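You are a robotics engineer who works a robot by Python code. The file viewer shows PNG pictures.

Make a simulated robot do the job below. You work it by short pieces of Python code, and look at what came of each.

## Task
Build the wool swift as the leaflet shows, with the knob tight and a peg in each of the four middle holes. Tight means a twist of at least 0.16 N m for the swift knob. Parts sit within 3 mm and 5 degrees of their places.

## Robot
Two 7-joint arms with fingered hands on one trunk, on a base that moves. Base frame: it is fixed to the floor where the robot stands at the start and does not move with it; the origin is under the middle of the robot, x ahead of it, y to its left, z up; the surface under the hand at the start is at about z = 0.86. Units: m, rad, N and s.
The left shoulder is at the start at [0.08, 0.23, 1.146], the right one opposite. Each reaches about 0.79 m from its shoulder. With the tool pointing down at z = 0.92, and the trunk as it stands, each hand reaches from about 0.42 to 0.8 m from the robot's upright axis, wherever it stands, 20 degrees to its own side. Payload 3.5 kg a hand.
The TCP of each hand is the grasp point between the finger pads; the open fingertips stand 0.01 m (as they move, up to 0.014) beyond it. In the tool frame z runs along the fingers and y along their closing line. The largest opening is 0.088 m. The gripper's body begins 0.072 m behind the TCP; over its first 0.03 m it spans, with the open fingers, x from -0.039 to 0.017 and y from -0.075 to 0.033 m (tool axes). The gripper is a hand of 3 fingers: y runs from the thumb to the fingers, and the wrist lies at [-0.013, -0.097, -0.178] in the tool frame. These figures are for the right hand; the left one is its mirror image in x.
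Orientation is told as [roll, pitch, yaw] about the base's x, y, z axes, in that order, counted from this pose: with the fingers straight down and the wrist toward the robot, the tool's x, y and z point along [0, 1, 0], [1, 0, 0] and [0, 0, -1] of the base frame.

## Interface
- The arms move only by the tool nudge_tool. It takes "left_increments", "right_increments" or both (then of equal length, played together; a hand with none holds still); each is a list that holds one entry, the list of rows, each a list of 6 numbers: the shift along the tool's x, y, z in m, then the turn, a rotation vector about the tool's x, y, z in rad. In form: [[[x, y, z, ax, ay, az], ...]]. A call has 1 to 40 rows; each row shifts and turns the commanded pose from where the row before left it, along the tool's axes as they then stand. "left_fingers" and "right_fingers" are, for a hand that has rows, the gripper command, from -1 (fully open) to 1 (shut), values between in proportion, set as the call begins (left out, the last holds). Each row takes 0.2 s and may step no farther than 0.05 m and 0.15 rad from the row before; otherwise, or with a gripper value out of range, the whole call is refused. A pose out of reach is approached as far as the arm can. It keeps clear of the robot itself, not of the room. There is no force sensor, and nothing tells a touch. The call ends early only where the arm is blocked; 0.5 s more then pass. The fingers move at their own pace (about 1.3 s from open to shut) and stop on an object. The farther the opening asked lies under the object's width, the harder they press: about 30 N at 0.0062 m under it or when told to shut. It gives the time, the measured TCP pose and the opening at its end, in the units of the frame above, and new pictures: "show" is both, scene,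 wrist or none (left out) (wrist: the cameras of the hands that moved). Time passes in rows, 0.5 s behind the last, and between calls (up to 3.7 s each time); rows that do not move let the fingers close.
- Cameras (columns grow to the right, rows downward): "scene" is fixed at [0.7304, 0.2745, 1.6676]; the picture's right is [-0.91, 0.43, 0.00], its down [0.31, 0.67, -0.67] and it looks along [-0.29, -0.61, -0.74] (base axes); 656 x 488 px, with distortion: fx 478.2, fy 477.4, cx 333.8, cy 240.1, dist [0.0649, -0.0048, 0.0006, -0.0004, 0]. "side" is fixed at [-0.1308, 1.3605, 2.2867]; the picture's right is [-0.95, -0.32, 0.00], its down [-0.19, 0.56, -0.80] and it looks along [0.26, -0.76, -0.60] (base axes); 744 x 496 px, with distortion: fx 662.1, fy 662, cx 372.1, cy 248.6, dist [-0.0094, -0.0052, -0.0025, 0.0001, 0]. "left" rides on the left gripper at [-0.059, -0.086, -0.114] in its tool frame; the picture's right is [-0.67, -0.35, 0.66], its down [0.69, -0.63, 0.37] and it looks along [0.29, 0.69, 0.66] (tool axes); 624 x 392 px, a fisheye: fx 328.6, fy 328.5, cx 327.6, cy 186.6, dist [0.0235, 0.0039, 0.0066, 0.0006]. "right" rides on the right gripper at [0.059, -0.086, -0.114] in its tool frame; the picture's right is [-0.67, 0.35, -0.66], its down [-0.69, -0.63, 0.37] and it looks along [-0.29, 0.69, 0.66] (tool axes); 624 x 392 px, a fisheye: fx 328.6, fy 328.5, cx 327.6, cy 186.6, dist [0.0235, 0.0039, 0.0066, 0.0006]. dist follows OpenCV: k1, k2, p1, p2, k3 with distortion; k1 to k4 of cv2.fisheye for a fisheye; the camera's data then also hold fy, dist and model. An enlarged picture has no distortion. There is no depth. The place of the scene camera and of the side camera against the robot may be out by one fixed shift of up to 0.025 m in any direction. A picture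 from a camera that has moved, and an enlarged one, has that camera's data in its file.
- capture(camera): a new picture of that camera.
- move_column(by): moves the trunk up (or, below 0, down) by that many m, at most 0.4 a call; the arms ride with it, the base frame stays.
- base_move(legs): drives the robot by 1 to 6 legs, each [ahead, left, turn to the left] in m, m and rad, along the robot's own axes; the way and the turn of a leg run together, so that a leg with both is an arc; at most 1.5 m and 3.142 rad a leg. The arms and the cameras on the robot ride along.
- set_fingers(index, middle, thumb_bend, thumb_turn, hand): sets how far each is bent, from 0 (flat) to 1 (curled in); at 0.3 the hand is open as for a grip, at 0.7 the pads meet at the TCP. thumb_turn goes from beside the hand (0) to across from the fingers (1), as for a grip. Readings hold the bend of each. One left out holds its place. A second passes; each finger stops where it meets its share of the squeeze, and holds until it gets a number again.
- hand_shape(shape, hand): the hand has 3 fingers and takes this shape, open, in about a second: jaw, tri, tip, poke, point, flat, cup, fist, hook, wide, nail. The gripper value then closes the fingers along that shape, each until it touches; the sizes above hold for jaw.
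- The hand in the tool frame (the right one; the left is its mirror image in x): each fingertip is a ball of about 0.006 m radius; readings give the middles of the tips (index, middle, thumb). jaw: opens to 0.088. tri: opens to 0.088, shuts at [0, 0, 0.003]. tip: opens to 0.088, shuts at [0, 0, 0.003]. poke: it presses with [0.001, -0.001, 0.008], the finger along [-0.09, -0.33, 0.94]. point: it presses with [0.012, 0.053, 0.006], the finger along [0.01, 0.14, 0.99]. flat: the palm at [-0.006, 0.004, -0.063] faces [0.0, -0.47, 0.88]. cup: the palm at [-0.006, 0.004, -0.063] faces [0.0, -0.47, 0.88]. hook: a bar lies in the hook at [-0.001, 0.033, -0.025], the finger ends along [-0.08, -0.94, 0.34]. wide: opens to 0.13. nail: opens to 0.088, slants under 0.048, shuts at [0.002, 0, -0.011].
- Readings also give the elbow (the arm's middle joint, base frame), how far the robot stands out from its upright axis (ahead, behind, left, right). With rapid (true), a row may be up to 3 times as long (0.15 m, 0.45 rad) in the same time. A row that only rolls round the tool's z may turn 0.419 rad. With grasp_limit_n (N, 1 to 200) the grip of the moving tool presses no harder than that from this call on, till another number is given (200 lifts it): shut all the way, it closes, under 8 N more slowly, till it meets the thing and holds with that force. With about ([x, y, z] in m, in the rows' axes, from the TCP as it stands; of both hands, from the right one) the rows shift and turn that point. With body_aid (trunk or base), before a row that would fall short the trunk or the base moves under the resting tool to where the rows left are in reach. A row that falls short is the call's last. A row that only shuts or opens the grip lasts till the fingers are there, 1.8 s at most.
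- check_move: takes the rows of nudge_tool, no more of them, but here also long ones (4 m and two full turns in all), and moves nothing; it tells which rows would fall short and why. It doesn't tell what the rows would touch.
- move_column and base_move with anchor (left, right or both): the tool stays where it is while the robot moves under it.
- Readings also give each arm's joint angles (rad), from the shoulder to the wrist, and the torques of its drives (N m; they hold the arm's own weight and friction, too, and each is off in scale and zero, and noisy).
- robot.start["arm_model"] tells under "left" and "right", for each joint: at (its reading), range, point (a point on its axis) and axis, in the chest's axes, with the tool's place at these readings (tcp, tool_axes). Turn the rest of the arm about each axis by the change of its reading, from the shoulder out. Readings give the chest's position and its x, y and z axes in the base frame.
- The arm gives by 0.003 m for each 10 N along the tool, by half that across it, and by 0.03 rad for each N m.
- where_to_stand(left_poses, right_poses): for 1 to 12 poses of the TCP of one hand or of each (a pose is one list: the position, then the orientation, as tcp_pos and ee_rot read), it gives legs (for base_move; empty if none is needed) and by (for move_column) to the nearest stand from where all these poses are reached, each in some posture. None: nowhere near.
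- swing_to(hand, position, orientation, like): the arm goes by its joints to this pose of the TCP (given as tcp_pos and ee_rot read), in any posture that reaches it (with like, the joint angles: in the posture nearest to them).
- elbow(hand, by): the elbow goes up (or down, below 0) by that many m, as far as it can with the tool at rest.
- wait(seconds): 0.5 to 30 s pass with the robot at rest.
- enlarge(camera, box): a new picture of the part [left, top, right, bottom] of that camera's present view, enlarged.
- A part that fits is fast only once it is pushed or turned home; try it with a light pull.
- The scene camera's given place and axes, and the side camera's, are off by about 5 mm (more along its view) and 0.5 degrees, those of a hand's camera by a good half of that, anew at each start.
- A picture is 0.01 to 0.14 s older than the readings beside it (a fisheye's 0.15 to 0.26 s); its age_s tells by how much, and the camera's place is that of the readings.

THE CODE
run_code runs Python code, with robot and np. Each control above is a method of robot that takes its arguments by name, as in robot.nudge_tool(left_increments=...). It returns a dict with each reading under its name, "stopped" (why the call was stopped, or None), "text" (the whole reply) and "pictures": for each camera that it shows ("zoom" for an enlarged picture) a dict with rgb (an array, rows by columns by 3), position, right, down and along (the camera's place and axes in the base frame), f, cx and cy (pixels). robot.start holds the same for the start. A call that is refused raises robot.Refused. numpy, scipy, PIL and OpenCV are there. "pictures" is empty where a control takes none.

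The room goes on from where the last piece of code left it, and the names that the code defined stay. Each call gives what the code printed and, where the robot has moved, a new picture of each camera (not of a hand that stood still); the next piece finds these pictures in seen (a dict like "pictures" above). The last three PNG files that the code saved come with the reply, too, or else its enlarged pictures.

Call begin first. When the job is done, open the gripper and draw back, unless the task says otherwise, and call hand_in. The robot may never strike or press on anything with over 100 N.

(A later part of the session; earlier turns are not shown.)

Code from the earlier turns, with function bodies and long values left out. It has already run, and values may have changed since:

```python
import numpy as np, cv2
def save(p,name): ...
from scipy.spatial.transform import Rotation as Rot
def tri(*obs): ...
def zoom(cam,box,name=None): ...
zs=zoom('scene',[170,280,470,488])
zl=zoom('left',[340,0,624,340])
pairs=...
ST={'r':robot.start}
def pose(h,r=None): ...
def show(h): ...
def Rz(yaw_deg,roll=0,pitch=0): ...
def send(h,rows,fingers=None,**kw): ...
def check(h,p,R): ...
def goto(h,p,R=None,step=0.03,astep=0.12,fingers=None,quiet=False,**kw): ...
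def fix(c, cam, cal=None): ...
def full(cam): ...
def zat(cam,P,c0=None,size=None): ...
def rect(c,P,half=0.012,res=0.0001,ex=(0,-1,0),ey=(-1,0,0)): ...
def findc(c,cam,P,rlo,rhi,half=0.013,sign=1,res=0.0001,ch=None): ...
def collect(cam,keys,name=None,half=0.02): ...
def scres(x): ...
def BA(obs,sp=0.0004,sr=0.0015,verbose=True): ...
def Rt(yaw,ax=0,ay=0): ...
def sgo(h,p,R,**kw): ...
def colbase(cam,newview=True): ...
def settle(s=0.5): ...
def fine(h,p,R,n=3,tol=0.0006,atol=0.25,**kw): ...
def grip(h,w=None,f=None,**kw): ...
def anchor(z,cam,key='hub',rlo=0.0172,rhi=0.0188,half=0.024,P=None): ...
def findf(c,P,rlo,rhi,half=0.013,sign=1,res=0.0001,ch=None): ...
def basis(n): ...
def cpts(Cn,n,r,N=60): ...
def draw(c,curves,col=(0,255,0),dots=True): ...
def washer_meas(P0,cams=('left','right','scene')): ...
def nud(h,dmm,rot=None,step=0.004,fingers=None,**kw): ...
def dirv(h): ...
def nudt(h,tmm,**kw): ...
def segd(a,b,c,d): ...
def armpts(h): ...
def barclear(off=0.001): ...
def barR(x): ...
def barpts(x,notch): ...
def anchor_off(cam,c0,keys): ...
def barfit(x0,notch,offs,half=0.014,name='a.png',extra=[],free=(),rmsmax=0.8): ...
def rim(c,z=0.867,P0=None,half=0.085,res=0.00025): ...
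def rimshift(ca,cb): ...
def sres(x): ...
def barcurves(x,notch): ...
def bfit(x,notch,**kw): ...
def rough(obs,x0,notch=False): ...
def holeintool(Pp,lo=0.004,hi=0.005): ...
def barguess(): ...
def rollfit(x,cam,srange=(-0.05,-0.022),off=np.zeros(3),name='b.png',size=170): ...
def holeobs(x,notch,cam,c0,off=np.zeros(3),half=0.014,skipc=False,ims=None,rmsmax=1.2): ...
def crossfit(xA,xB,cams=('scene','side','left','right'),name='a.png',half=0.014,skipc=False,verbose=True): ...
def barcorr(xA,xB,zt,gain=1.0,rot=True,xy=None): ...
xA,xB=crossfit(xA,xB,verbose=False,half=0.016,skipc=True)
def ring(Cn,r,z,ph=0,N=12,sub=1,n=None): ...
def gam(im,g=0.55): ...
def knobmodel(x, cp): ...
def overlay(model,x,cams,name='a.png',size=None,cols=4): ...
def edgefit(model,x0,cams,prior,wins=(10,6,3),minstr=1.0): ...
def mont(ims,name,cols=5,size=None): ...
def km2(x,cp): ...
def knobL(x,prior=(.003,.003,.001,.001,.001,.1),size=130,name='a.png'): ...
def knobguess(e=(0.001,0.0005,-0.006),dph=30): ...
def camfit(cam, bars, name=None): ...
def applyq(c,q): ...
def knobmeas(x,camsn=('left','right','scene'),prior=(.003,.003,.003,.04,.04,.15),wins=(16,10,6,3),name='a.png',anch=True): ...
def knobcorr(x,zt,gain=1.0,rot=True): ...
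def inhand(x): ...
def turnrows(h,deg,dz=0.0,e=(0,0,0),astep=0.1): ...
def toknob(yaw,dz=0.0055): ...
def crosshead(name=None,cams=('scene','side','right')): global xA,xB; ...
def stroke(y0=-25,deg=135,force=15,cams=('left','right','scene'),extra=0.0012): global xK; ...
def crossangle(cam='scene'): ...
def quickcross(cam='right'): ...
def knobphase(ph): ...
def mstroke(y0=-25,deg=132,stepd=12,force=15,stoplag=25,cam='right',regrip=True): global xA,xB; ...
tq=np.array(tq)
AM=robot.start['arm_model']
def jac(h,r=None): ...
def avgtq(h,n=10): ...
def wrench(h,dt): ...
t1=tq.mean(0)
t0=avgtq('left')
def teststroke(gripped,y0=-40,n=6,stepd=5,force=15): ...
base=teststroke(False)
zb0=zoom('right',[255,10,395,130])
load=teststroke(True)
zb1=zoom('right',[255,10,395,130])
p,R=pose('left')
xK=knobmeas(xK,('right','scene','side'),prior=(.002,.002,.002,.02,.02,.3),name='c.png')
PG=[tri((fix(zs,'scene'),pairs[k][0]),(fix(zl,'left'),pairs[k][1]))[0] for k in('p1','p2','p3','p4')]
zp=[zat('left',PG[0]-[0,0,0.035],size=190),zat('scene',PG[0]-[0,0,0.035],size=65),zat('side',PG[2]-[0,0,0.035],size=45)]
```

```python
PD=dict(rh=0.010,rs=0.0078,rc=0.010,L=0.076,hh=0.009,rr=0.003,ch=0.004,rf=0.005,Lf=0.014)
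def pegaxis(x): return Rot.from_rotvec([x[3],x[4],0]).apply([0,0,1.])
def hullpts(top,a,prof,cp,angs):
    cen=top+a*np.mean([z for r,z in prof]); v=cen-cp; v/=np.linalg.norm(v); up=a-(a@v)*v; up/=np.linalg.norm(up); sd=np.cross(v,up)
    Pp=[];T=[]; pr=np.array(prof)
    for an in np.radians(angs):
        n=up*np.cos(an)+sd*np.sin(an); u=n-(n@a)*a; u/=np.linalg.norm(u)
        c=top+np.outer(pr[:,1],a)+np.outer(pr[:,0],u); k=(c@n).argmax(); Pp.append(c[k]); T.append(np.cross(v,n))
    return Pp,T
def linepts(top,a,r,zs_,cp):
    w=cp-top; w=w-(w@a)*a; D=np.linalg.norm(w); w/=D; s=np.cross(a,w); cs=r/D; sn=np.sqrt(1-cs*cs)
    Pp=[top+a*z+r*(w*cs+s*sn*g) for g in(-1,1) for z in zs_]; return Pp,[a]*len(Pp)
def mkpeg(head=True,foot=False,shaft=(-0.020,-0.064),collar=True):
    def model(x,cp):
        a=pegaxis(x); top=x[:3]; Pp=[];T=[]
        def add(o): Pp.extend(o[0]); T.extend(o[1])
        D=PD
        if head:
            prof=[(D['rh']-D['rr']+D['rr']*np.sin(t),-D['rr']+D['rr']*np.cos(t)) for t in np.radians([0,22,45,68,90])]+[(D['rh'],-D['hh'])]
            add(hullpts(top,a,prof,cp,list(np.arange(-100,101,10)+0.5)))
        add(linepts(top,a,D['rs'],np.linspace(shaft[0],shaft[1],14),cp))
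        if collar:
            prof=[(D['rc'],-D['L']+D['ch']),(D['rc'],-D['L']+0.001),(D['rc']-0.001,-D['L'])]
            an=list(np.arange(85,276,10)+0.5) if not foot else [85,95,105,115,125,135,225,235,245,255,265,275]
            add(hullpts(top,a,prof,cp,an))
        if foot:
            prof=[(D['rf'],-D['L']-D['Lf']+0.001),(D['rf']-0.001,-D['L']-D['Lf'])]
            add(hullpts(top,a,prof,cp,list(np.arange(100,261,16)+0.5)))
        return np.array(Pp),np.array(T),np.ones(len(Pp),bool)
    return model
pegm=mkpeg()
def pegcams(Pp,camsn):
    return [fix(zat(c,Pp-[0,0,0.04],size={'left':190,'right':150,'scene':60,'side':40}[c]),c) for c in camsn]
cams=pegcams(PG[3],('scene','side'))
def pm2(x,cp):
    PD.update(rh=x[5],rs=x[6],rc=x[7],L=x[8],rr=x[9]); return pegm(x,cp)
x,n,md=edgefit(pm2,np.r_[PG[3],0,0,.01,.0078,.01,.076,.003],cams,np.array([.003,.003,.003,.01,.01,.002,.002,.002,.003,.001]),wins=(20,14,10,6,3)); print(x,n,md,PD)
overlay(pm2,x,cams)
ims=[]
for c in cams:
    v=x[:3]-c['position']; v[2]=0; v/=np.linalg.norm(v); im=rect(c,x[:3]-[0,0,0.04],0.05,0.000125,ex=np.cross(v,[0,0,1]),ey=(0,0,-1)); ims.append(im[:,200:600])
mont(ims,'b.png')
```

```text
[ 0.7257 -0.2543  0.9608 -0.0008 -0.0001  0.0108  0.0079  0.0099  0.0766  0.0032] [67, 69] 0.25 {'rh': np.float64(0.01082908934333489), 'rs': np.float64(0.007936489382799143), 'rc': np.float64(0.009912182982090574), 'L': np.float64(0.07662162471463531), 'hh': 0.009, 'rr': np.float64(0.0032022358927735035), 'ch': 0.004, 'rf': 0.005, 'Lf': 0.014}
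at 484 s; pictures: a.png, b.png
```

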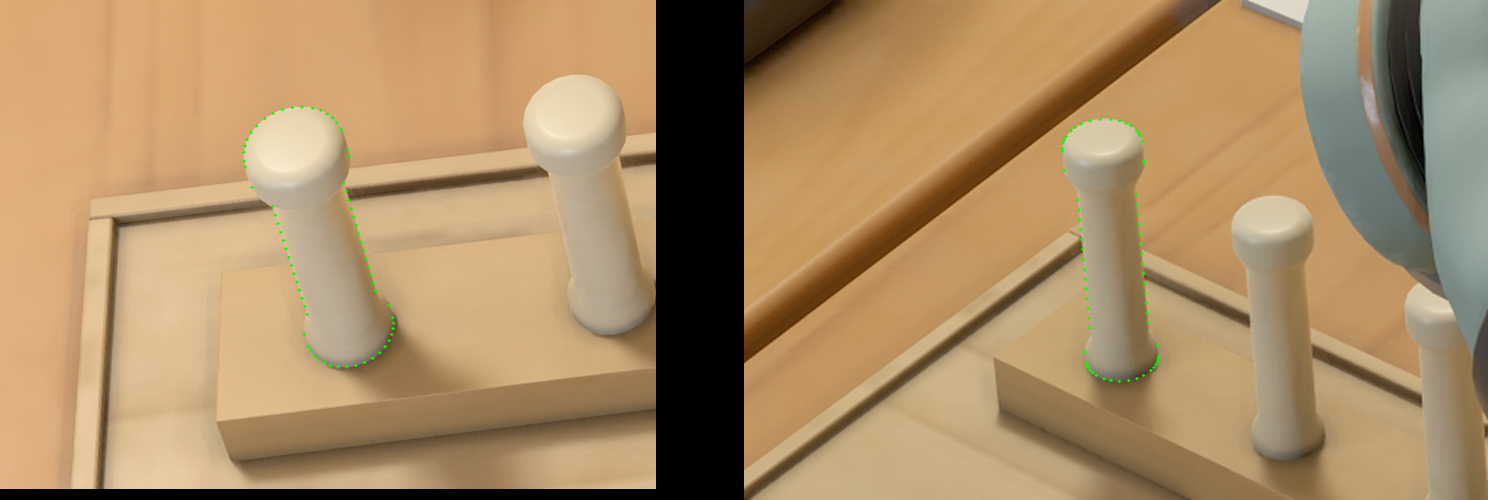

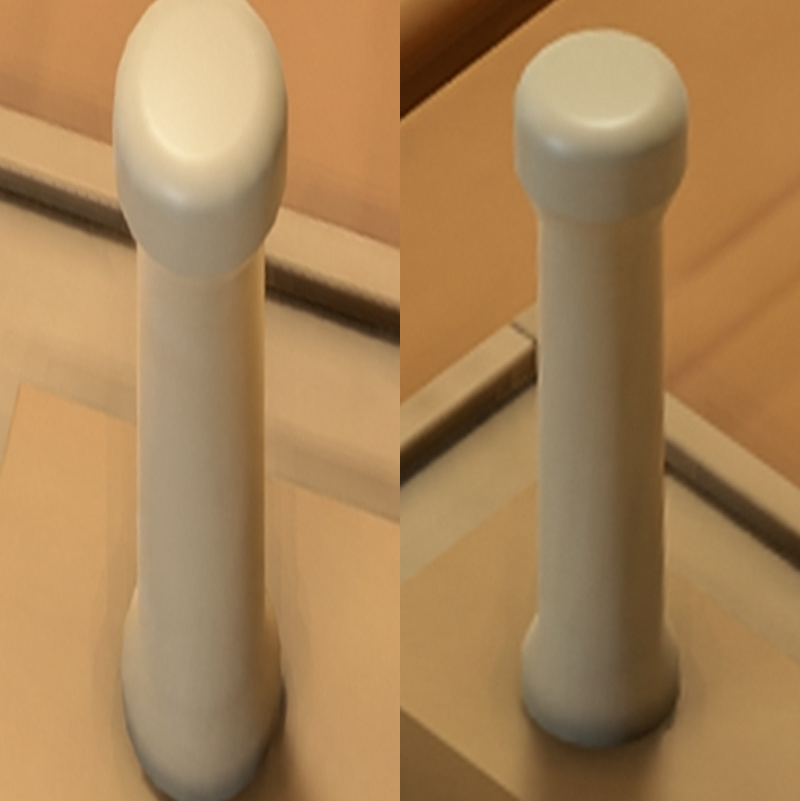

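```python
PD.update(rh=0.0109,rs=0.00795,rc=0.00995,L=0.0766,rr=0.0032,hh=0.0095)
print(check('right',[0.07,-0.72,1.0],Rt(-5,20,0)))
sgo('right',[0.09,-0.74,1.0],Rt(0,20,0))
sgo('left',[0.47,-0.10,1.06],Rz(-45)); settle()
XP=[]
for k in range(4):
    cams=pegcams(PG[k],('scene','side') if k else ('scene','left'))
    x,n,md=edgefit(pegm,np.r_[PG[k][:2],0.9608,0,0],cams,np.array([.003,.003,.0005,.005,.005]),wins=(20,14,10,6,3)); print(x,n,md); XP.append(x)
def pegL(x,model=None,prior=(.003,.003,.001,.003,.003),name='a.png',size=200):
    model=model or pegm
    c=fix(zat('left',x[:3]-[0,0,0.035],size=size),'left')
    y,n,md=edgefit(model,x,[c],np.array(prior),wins=(20,14,10,6,3)); overlay(model,y,[c],name); p,R=pose('left')
    e=R.T@(y[:3]-p); ax=R.T@pegaxis(y); print('peg top in tool mm',(e*1000).round(2),'axis tilt deg',np.degrees(ax[:2]).round(2),n,md); return y,e
Rg=Rz(-40)
def abovepeg(k):
    g=XP[k][:3]-Rg[:,0]*0.001
    sgo('left',[g[0],g[1],1.02],Rg,fingers=1-0.042/0.044)
    sgo('left',[g[0],g[1],0.978],Rg,step=0.01); settle()
    return pegL(XP[k])
y,e=abovepeg(0)
```

```text
every row is in reach
right fingertips at the last pose, as now bent (base frame): [[0.117, -0.719, 0.982], [0.117, -0.733, 0.981], [0.024, -0.716, 1.017]]
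err mm,deg [0.8 1.5 0.3] [ 0.05 -0.4  -0.13]
right t 486.1 pos [ 0.0908 -0.7385  1.0003] rpy [ 0.06 19.6  -0.11] open 0.088 q [-0.79  1.47  1.65  2.24  2.69 -2.07  0.9 ] elb [-0.2   -0.779  1.074]
err mm,deg [-0.6  0.5 -1.8] [-0.08 -0.08 -0.09]
left t 487.3 pos [ 0.4694 -0.0995  1.0582] rpy [  0.    -0.11 -45.09] open 0.0453 q [ 2.07  2.   -1.25  2.09  2.41 -1.48  0.6 ] elb [0.234 0.184 1.137]
[ 0.5534 -0.2028  0.961   0.0004  0.0011] [69, 69] 0.38
[ 0.6109 -0.22    0.9608 -0.0009  0.0005] [68, 69] 0.33
[ 0.6683 -0.2371  0.9609 -0.0011  0.0007] [69, 69] 0.25
[ 0.7257 -0.2543  0.9608 -0.0021  0.    ] [69, 69] 0.3
err mm,deg [ 2.81 -1.29 -1.9 ] [-0.09  0.15  0.06]
left t 489.2 pos [ 0.5556 -0.2049  1.0181] rpy [ -0.17   0.06 -39.94] open 0.0415 q [ 2.02  1.57 -1.34  1.89  2.06 -1.33  0.84] elb [0.34  0.11  1.141]
err mm,deg [-2.99 -0.19  1.4 ] [-0.12  0.03  0.06]
left t 490.6 pos [ 0.5498 -0.2038  0.9794] rpy [ -0.11  -0.06 -39.94] open 0.0415 q [ 1.94  1.6  -1.36  1.97  1.95 -1.23  0.85] elb [0.337 0.114 1.132]
peg top in tool mm [ 3.18  2.89 19.36] axis tilt deg [-0.12 -0.  ] [69] 0.39
at 491 s; pictures: scene, right, left, side, a.png
```

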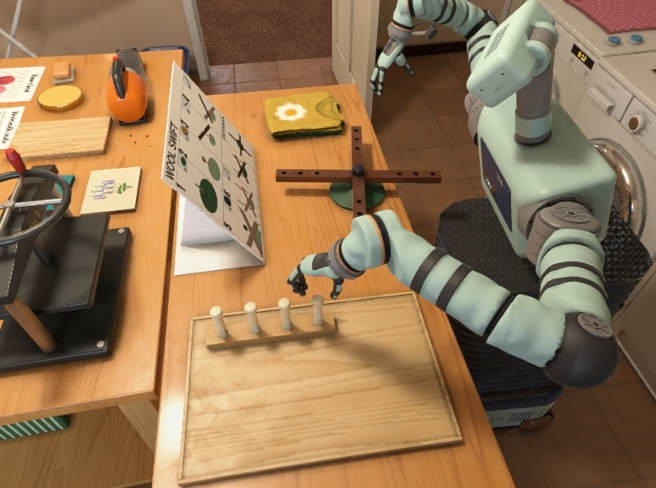

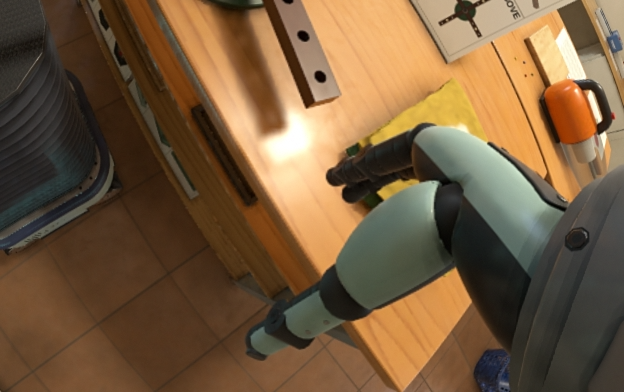

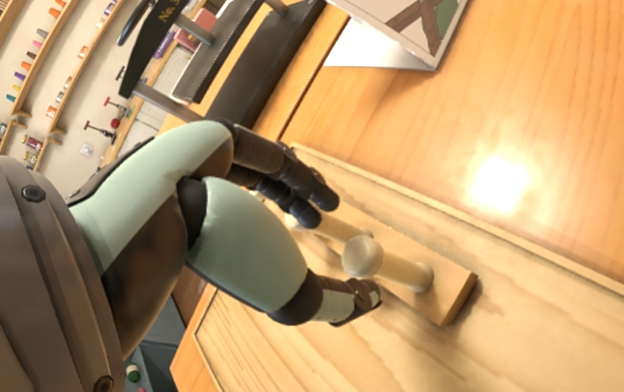

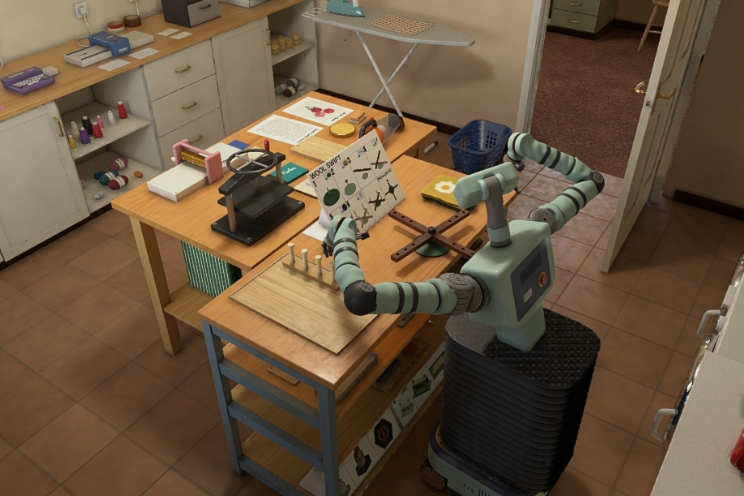

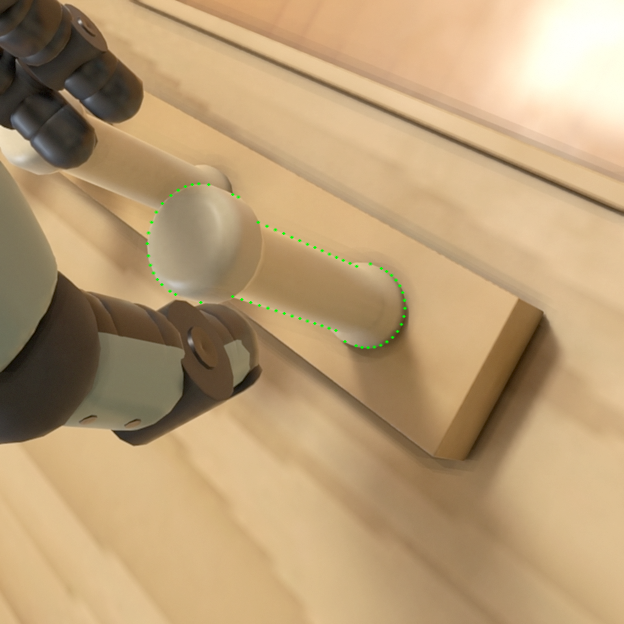

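```python
def centrepeg(k,e):
    nudt('left',[(e[0]*1000-1.3)*.7,(e[1]*1000+0.3)*.7,e[2]*1000+3.5],step=0.004)
    for i in range(3):
        y,e=pegL(XP[k]); dlt=np.array([e[0]*1000-1.3,e[1]*1000+0.3,e[2]*1000+3.7])
        if np.hypot(*dlt[:2])<1.1 and abs(dlt[2])<1.0: break
        nudt('left',dlt*0.7,step=0.002)
    return y,e
y,e=centrepeg(0,e)
grip('left',f=1,grasp_limit_n=10); settle(); print(ST['r']['left_fingertips'])
y,e=pegL(XP[0],prior=(.003,.003,.002,.05,.05),name='a.png')
nud('left',[0,0,8],step=0.002)
save(zat('scene',XP[0][:3]-[0,0,0.04],size=70),'b.png')
```

```text
moved mm [  2.9   1.3 -22.6] to [ 0.5526 -0.2025  0.9571] [ -0.11  -0.06 -39.94]
peg top in tool mm [ 0.82  1.77 -3.4 ] axis tilt deg [-0.13 -0.  ] [69] 0.51
moved mm [-0.3 -0.8  1.2] to [ 0.5523 -0.2033  0.9583] [ -0.11  -0.06 -39.94]
peg top in tool mm [ 1.14  1.87 -2.9 ] axis tilt deg [-0.18  0.07] [68] 0.52
moved mm [ 2.4 -3.2 -1.5] to [ 0.5547 -0.2065  0.9568] [ -0.11  -0.06 -39.94]
peg top in tool mm [ 2.48 -3.52 -3.51] axis tilt deg [-0.17  0.01] [69] 0.36
moved mm [-1.2  3.2 -0.1] to [ 0.5535 -0.2033  0.9567] [ -0.11  -0.06 -39.94]
open 0.016 bend [0.64, 0.66, 0.59, 1.0] tips [[-0.0052, 0.0125, 0.0023], [0.0089, 0.0104, 0.0045], [0.0003, -0.019, 0.0031]]
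[[-0.0056, 0.0115, 0.0032], [0.0094, 0.0116, 0.0031], [-0.0001, -0.0165, 0.0024]]
peg top in tool mm [-0.7  -1.23 -5.81] axis tilt deg [-0.92 -0.11] [68] 0.41
moved mm [0.2 0.4 8.9] to [ 0.5537 -0.203   0.9655] [ -0.11  -0.06 -39.94]
at 500 s; pictures: scene, left, side, a.png, b.png
```

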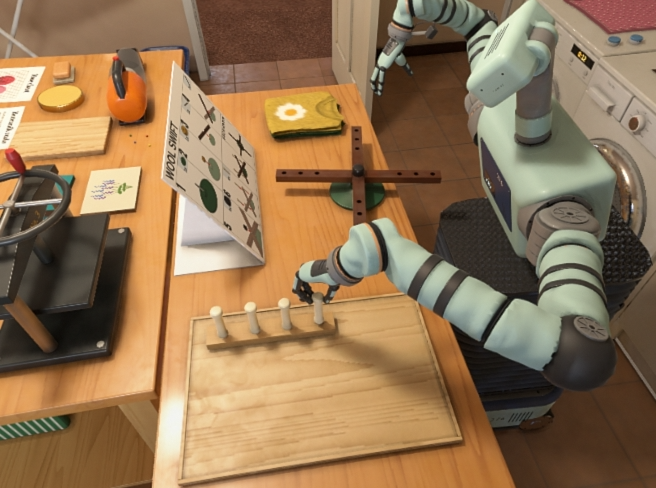

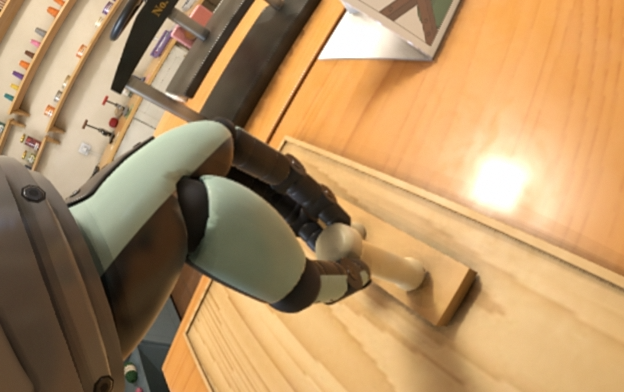

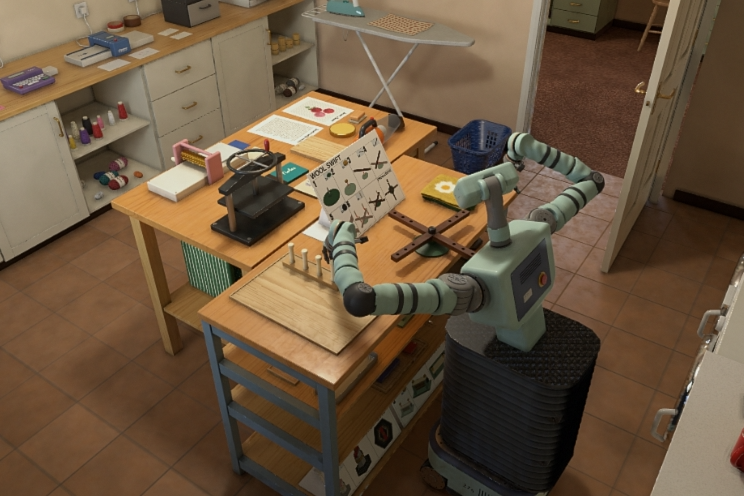

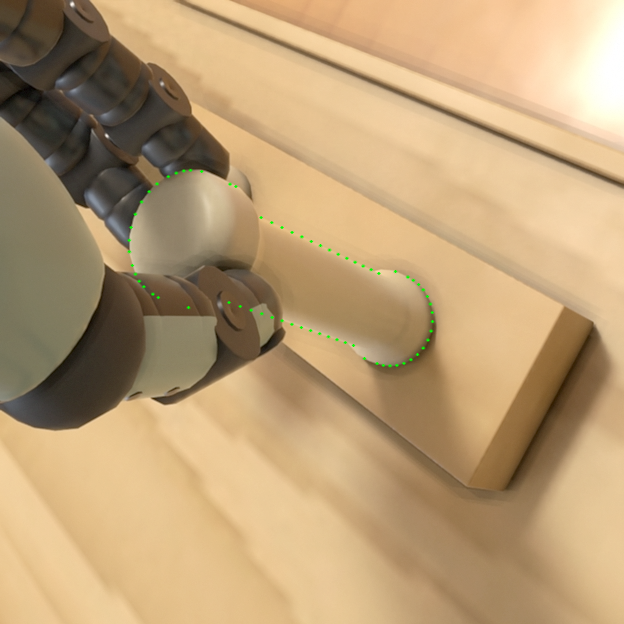

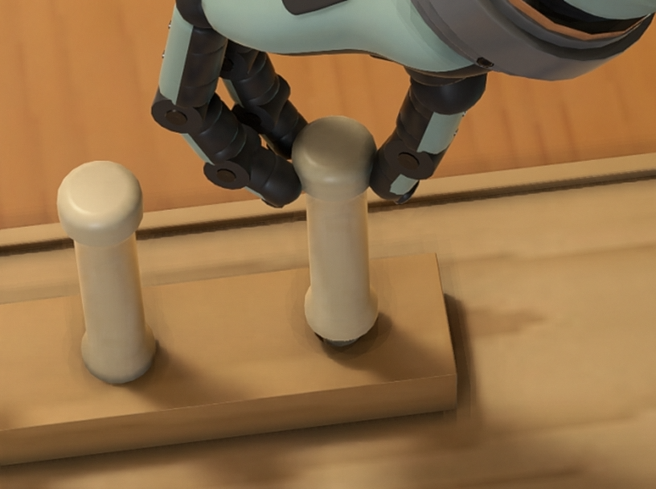

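```python
nud('left',[0,0,14],step=0.003)
nud('left',[0,0,50],step=0.01)
def pegguess(e=(0.0005,-0.001,-0.005),t=(0,0)):
    p,R=pose('left'); a=R@np.array([t[0],t[1],-1.]); a/=np.linalg.norm(a); return np.r_[p+R@np.array(e),-a[1],a[0]]
y,e=pegL(pegguess(),prior=(.003,.003,.002,.08,.08),name='a.png')
cams=pegcams(y[:3]-[0,0,0.01],('scene','side'))
y2,n,md=edgefit(pegm,y,cams,np.array([.003,.003,.003,.05,.05]),wins=(20,14,10,6,3)); print(y,y2,n,md)
overlay(pegm,y2,cams,'b.png')
ims=[]
for c in cams:
    v=y2[:3]-c['position']; v[2]=0; v/=np.linalg.norm(v); a=pegaxis(y2); s=np.cross(v,a); s/=np.linalg.norm(s)
    im=rect(c,y2[:3]-a*0.0766,0.025,0.0000625,ex=s,ey=-a); ims.append(gam(im[:,100:700],0.7))
mont(ims,'c.png')
```

```text
moved mm [-0.1 -0.3 12. ] to [ 0.5536 -0.2033  0.9775] [ -0.11  -0.06 -39.94]
moved mm [-0.2 -0.8 51. ] to [ 0.5534 -0.2041  1.0285] [ -0.11  -0.06 -39.94]
peg top in tool mm [-0.18 -2.56 -4.58] axis tilt deg [-0.73  0.08] [69] 0.28
[ 0.5513 -0.2026  1.0331  0.0085 -0.0065] [ 0.552  -0.2019  1.0329  0.0076 -0.0018] [68, 56] 0.3
at 504 s; pictures: scene, left, side, a.png, b.png, c.png
```

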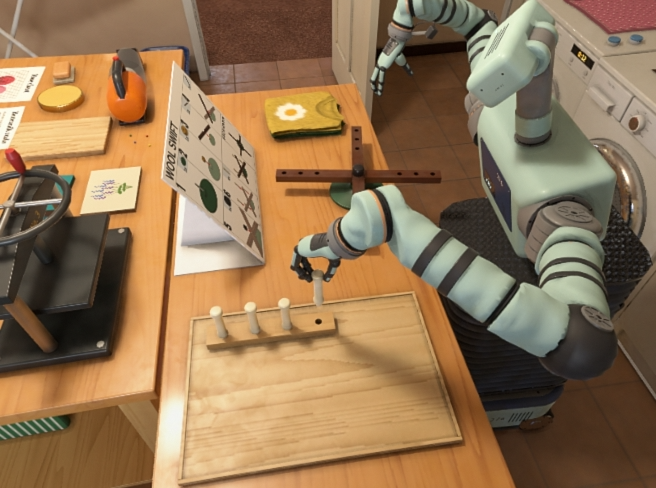

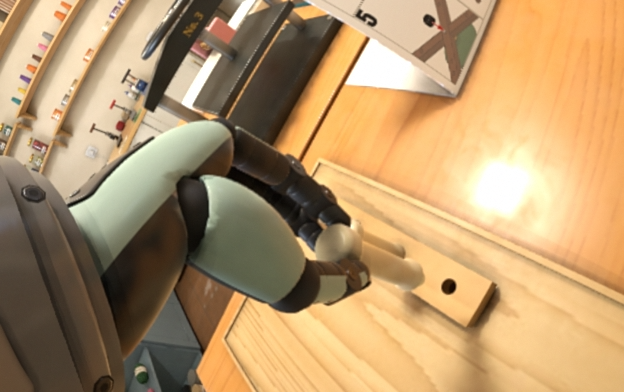

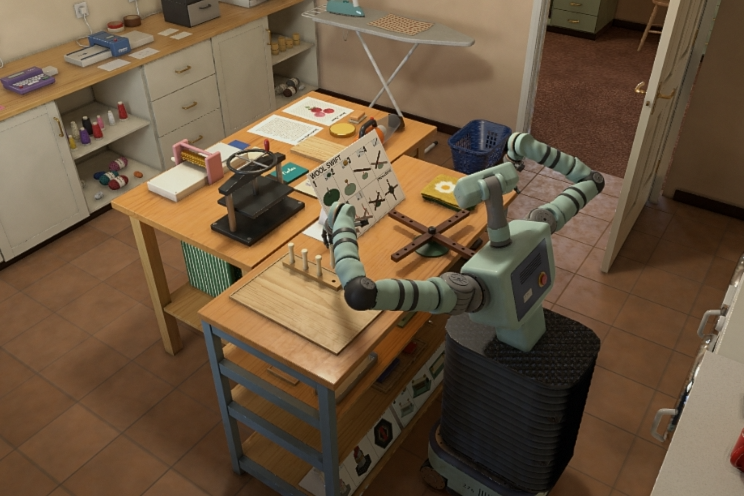

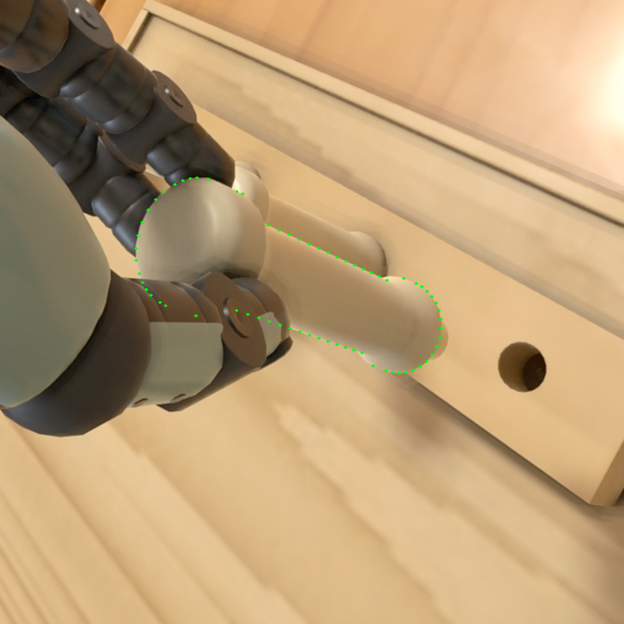

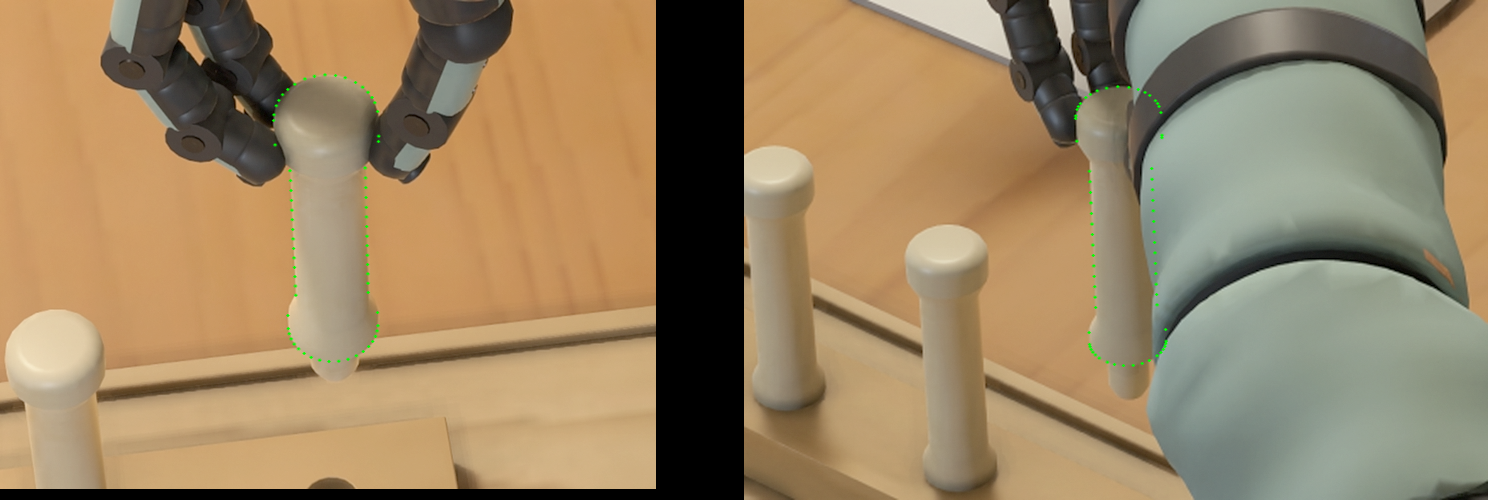

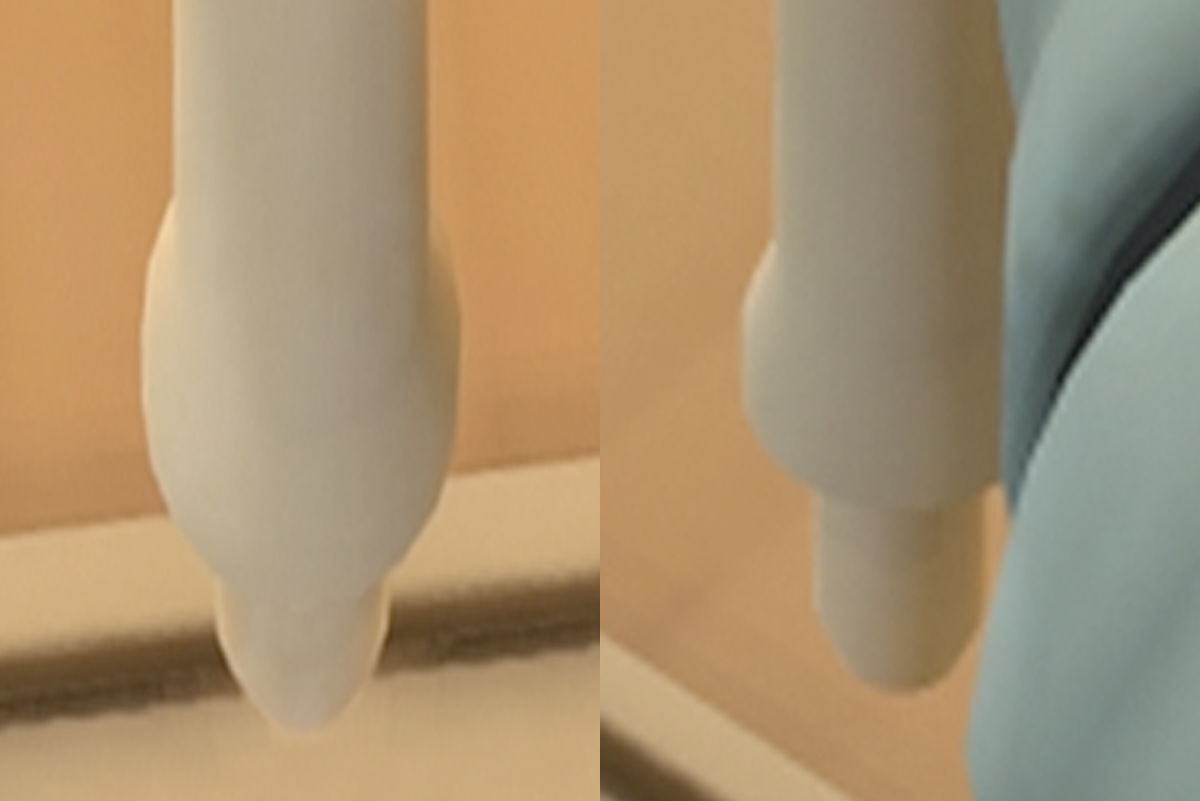

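```python
PD.update(rf=0.0054,Lf=0.015)
pegf=mkpeg(foot=True)
def target(name):
    x,notch,i={'Bright':(xB,False,1),'Bleft':(xB,False,5),'Anear':(xA,True,1),'Afar':(xA,True,5)}[name]; return barpts(x,notch)[i]
sgo('right',[0.10,-0.72,1.0],Rt(15,25,0))
T=target('Bright'); print(T)
sgo('left',[0.52,-0.22,1.07],Rz(-45),step=0.02)
sgo('left',[0.36,-0.46,1.07],Rz(-65),step=0.025)
sgo('left',[T[0],T[1],1.06],Rz(-85),step=0.025)
sgo('left',[T[0],T[1],1.025],Rz(-85),step=0.01); settle()
def pegmeas(x,tname,camsn=('left','right','scene'),name='a.png',prior=(.003,.003,.003,.04,.04),wins=(20,14,10,6,3),recross=True):
    global xA,xB
    if recross: xA,xB=crossfit(xA,xB,cams=('scene','side','right','left'),verbose=False,half=0.018,skipc=True,name='c.png')
    T=target(tname); cams=[]
    for cam in camsn:
        c=fix(zat(cam,x[:3]-[0,0,0.05],size={'left':200,'right':170,'scene':65,'side':42}[cam]),cam)
        if cam in('left','right'): c=applyq(c,camfit(cam,[(xA,True),(xB,False)]))
        cams.append(c)
    y,n,md=edgefit(pegf,x,cams,np.array(prior),wins=wins); ft=y[:3]-pegaxis(y)*(PD['L']+PD['Lf'])
    print('foot rel hole mm',((ft-T)*1000).round(2),'tilt',np.degrees(y[3:5]).round(2),n,md)
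    ims=[]
    for c in cams:
        cc=dict(c); cc['rgb']=gam(c['rgb'],0.8); cc['rgb']=draw(cc,[pegf(y,c['position'])[0]]); ims.append(draw(cc,[cpts(T,[0,0,1],0.0059,14)],(255,0,0)))
    mont(ims,name); return y,ft-T
xp,dl=pegmeas(pegguess((0,-0.002,-0.0046)),'Bright')
```

```text
err mm,deg [1.6 0.  1.7] [ 0.06 -0.01 -0.36]
right t 505.1 pos [ 0.1016 -0.72    1.0017] rpy [ 0.06 24.98 14.67] open 0.088 q [-0.8   1.59  1.64  2.22  2.79 -2.12  0.78] elb [-0.17  -0.792  1.094]
[ 0.2448 -0.6543  0.9215]
err mm,deg [ 0.4 -0.4  1. ] [ 0.16 -0.16 -0.32]
left t 506.2 pos [ 0.5204 -0.2204  1.071 ] rpy [  0.23   0.   -45.32] open 0.0153 q [ 2.12  1.56 -1.28  1.89  2.22 -1.48  0.85] elb [0.335 0.104 1.162]
err mm,deg [-1.3  1.4  0. ] [0.03 0.2  0.03]
left t 509.1 pos [ 0.3587 -0.4586  1.07  ] rpy [ -0.17   0.11 -64.97] open 0.0154 q [ 2.33  0.88 -1.28  1.86  2.11 -1.4   1.2 ] elb [ 0.388 -0.087  1.206]
err mm,deg [ 3.78 -2.33 -1.7 ] [ 0.03 -0.29  0.2 ]
left t 512.2 pos [ 0.2486 -0.6566  1.0583] rpy [  0.29   0.   -84.8 ] open 0.0152 q [ 2.54  0.21 -1.43  1.17  2.28 -1.15  0.73] elb [ 0.297 -0.276  1.214]
err mm,deg [-2.12  1.77  0.2 ] [ 0.21  0.19 -0.2 ]
left t 513.5 pos [ 0.2427 -0.6525  1.0252] rpy [ -0.17   0.23 -85.2 ] open 0.0152 q [ 2.5   0.22 -1.46  1.27  2.2  -1.07  0.77] elb [ 0.303 -0.272  1.207]
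A [  2.82   1.7  -12.64] [-25.52   0.12  -0.  ]  B top [  2.92   1.44 -12.78] [64.51 -0.04  0.  ] mouth [  2.92   1.45 -21.78] angle 90.04
 camfit left 2 [ 1.15  0.73  0.53  0.51 -0.92 -0.09] rms 0.47
 camfit right 3 [ 0.75  0.76  1.39  0.04 -0.96  1.91] rms 0.58
foot rel hole mm [ 1.27  3.14 18.  ] tilt [-0.22 -1.06] [69, 64, 68] 0.48
at 514 s; pictures: scene, right, left, side, c.png, a.png
```

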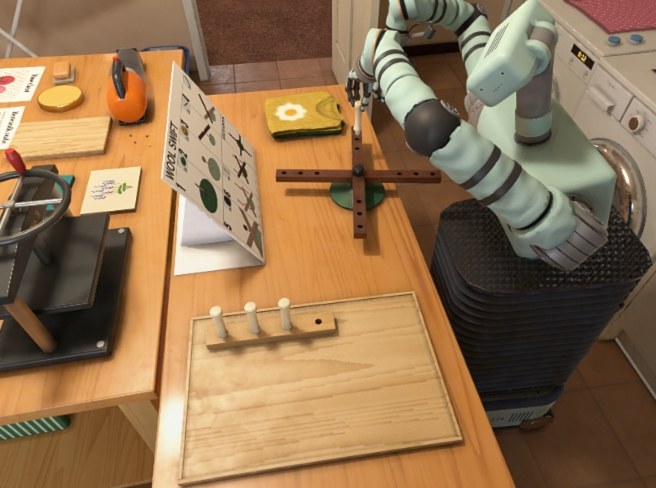

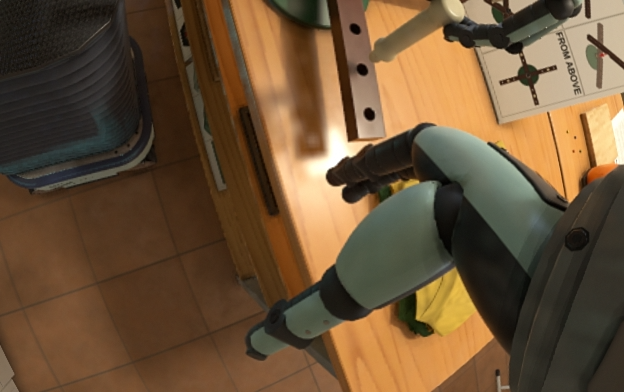

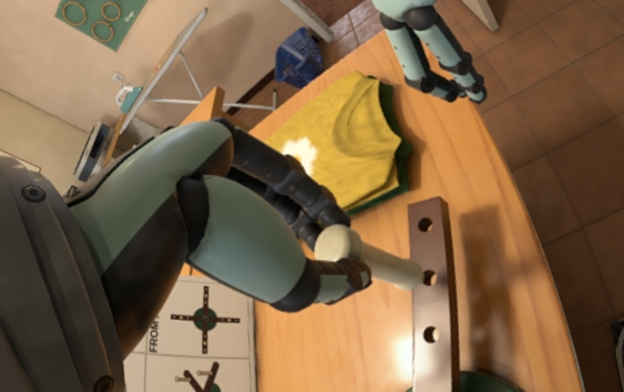

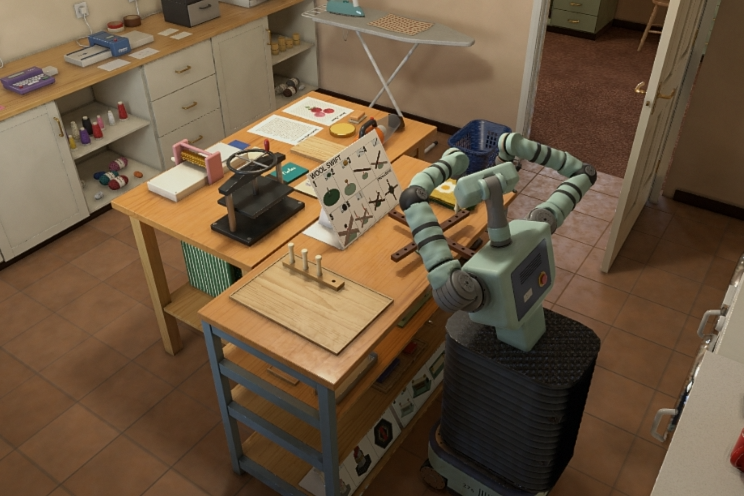

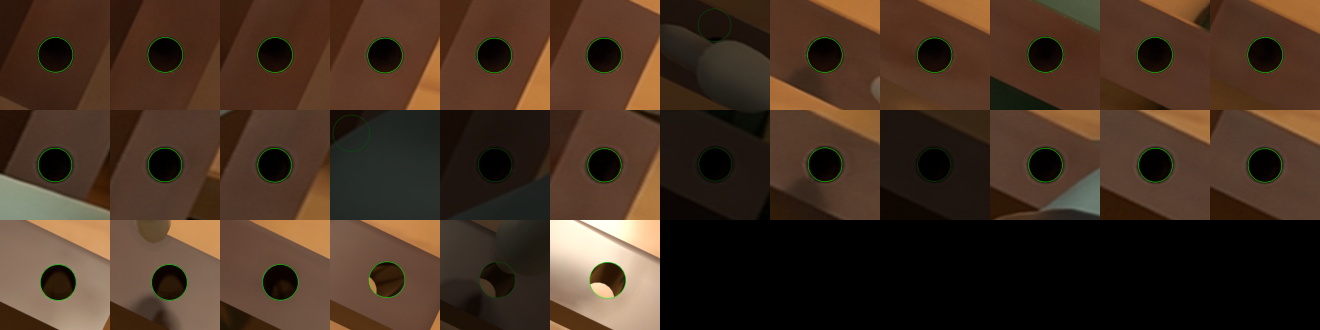

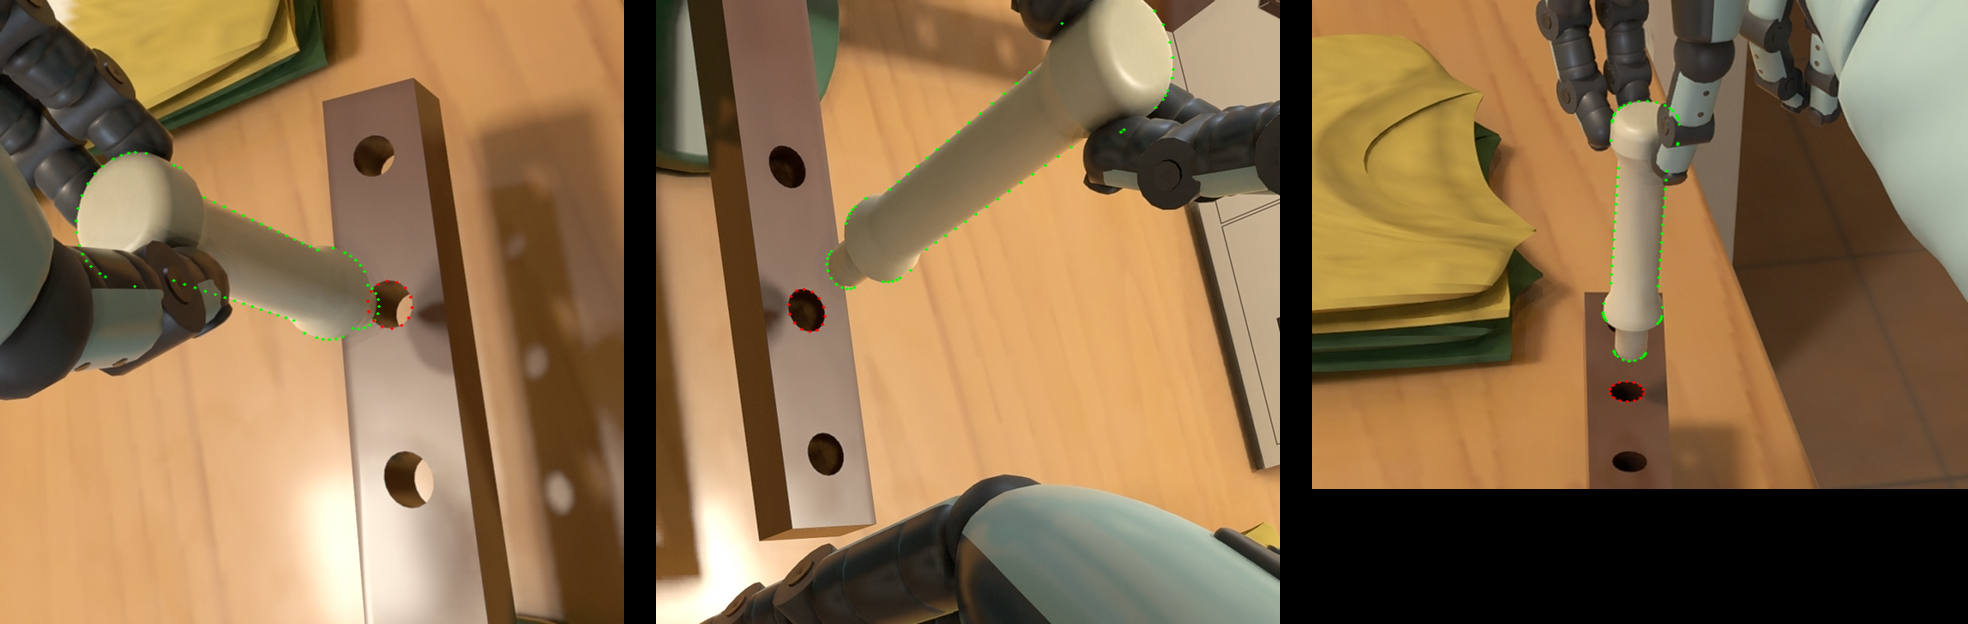

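```python
def pegcorr(x,tname,zt,gain=1.0,rot=True,step=0.002):
    Rk_=Rot.from_rotvec([x[3],x[4],0]).as_matrix(); D=Rk_.T if rot else np.eye(3); T=target(tname)
    p,R=pose('left'); m=x[:3]-Rk_[:,2]*(PD['L']+PD['Lf']); m2=p+D@(m-p); dd=(T+[0,0,zt]-m2)*1000; dd[:2]*=gain
    print('cmd',dd.round(2)); nud('left',dd,rot=np.degrees(Rot.from_matrix(D).as_rotvec()),step=step)
    y=x.copy(); y[:3]=p+D@(x[:3]-p)+dd/1000
    if rot: y[3:5]=0
    return y
def pegservo(x,tname,camsn=('left','right','scene')):
    x=pegcorr(x,tname,0.006); x,dl=pegmeas(x,tname,camsn,recross=False)
    for i in range(4):
        if np.hypot(*dl[:2])<0.0007 and dl[2]<0.0035: break
        x=pegcorr(x,tname,0.002,gain=0.75,rot=False,step=0.001); x,dl=pegmeas(x,tname,camsn,recross=False)
    return x,dl
xp,dl=pegservo(xp,'Bright')
```

```text
cmd [  0.32  -3.47 -11.96]
moved mm [  1.4  -3.2 -10.5] to [ 0.244  -0.6558  1.0148] [ -0.86   0.29 -85.2 ]
 camfit left 2 [ 2.39  0.31 -0.08  0.58 -0.97 -0.24] rms 0.73
 camfit right 3 [ 0.75  0.83  1.32  0.14 -0.99  1.79] rms 0.56
foot rel hole mm [1.44 0.12 6.55] tilt [-0.13 -0.26] [64, 72, 69] 0.38
cmd [-1.08 -0.09 -4.55]
moved mm [-1.4 -1.2 -5.5] to [ 0.2426 -0.657   1.0093] [ -0.86   0.29 -85.2 ]
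 camfit left 2 [ 0.72  0.56 -0.5   0.59 -0.38  0.43] rms 0.33
 camfit right 3 [ 0.73  0.79  1.51  0.08 -0.99  1.95] rms 0.6
foot rel hole mm [ 0.61 -0.35  1.95] tilt [-0.18 -0.28] [67, 71, 68] 0.46
cmd [-0.46  0.26  0.05]
moved mm [-0.7  1.1  0.3] to [ 0.2419 -0.6559  1.0096] [ -0.86   0.29 -85.2 ]
 camfit left 1 [-0.33  0.56 -0.23  0.44  0.33  0.11] rms 0.25
 camfit right 3 [ 0.75  0.78  1.47  0.07 -0.99  1.92] rms 0.59
foot rel hole mm [-0.48 -0.32  2.57] tilt [-0.55 -0.04] [69, 72, 70] 0.57
at 520 s; pictures: scene, left, side, a.png
```

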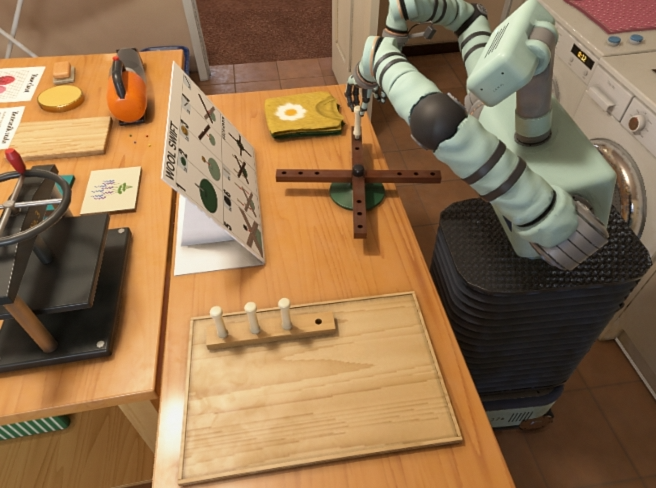

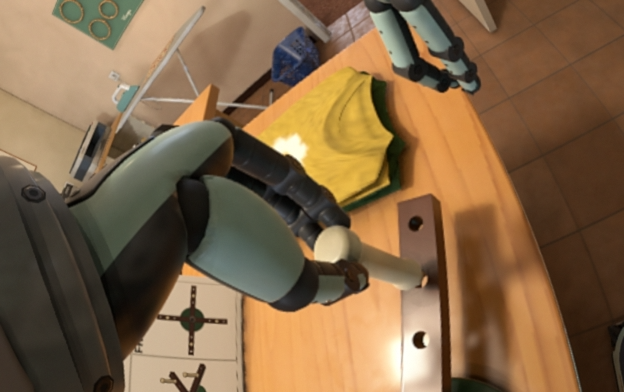

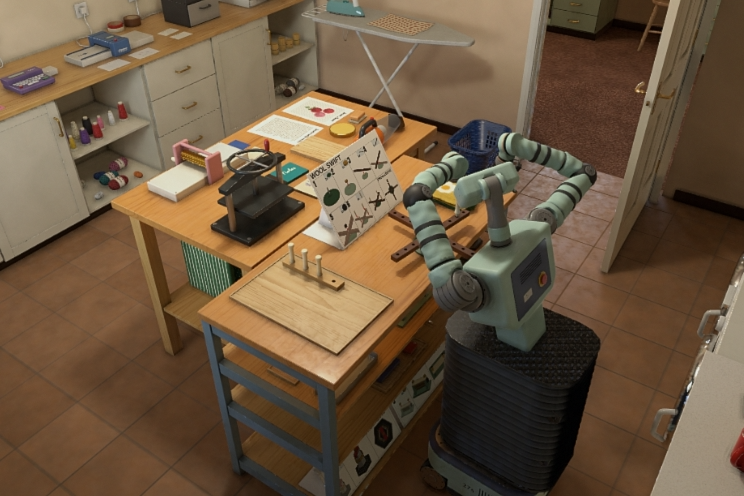

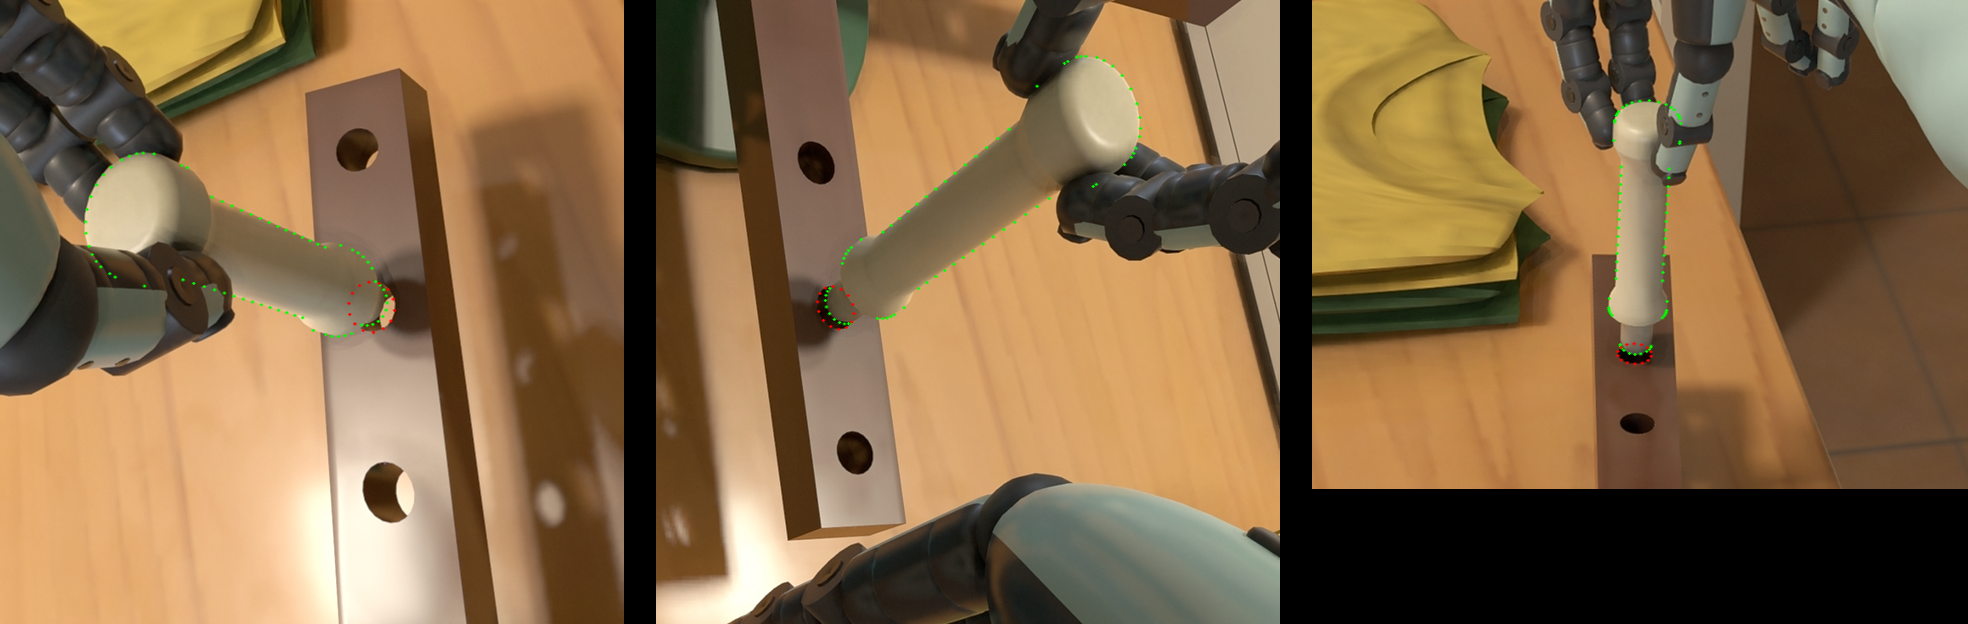

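```python
pegn=mkpeg(foot=False)
nud('left',[0.3,0.2,-8],step=0.0012); xp[2]-=0.008
xp,dl=pegmeas(xp,'Bright')
```

```text
moved mm [ 1.9  0.  -7.9] to [ 0.2438 -0.6559  1.0017] [ -0.86   0.29 -85.2 ]
A [  2.85   1.65 -12.63] [-25.29   0.1   -0.  ]  B top [  2.93   1.41 -12.83] [64.73 -0.06  0.  ] mouth [  2.94   1.42 -21.83] angle 90.02
 camfit left 1 [ 0.31  0.03  0.12  0.01 -0.27  0.06] rms 0.12
 camfit right 2 [ 0.69  0.73  1.5   0.02 -0.94  2.08] rms 0.67
foot rel hole mm [ 0.11 -0.9  -5.88] tilt [-0.77  0.38] [69, 72, 71] 0.6
at 522 s; pictures: scene, left, side, c.png, a.png
```

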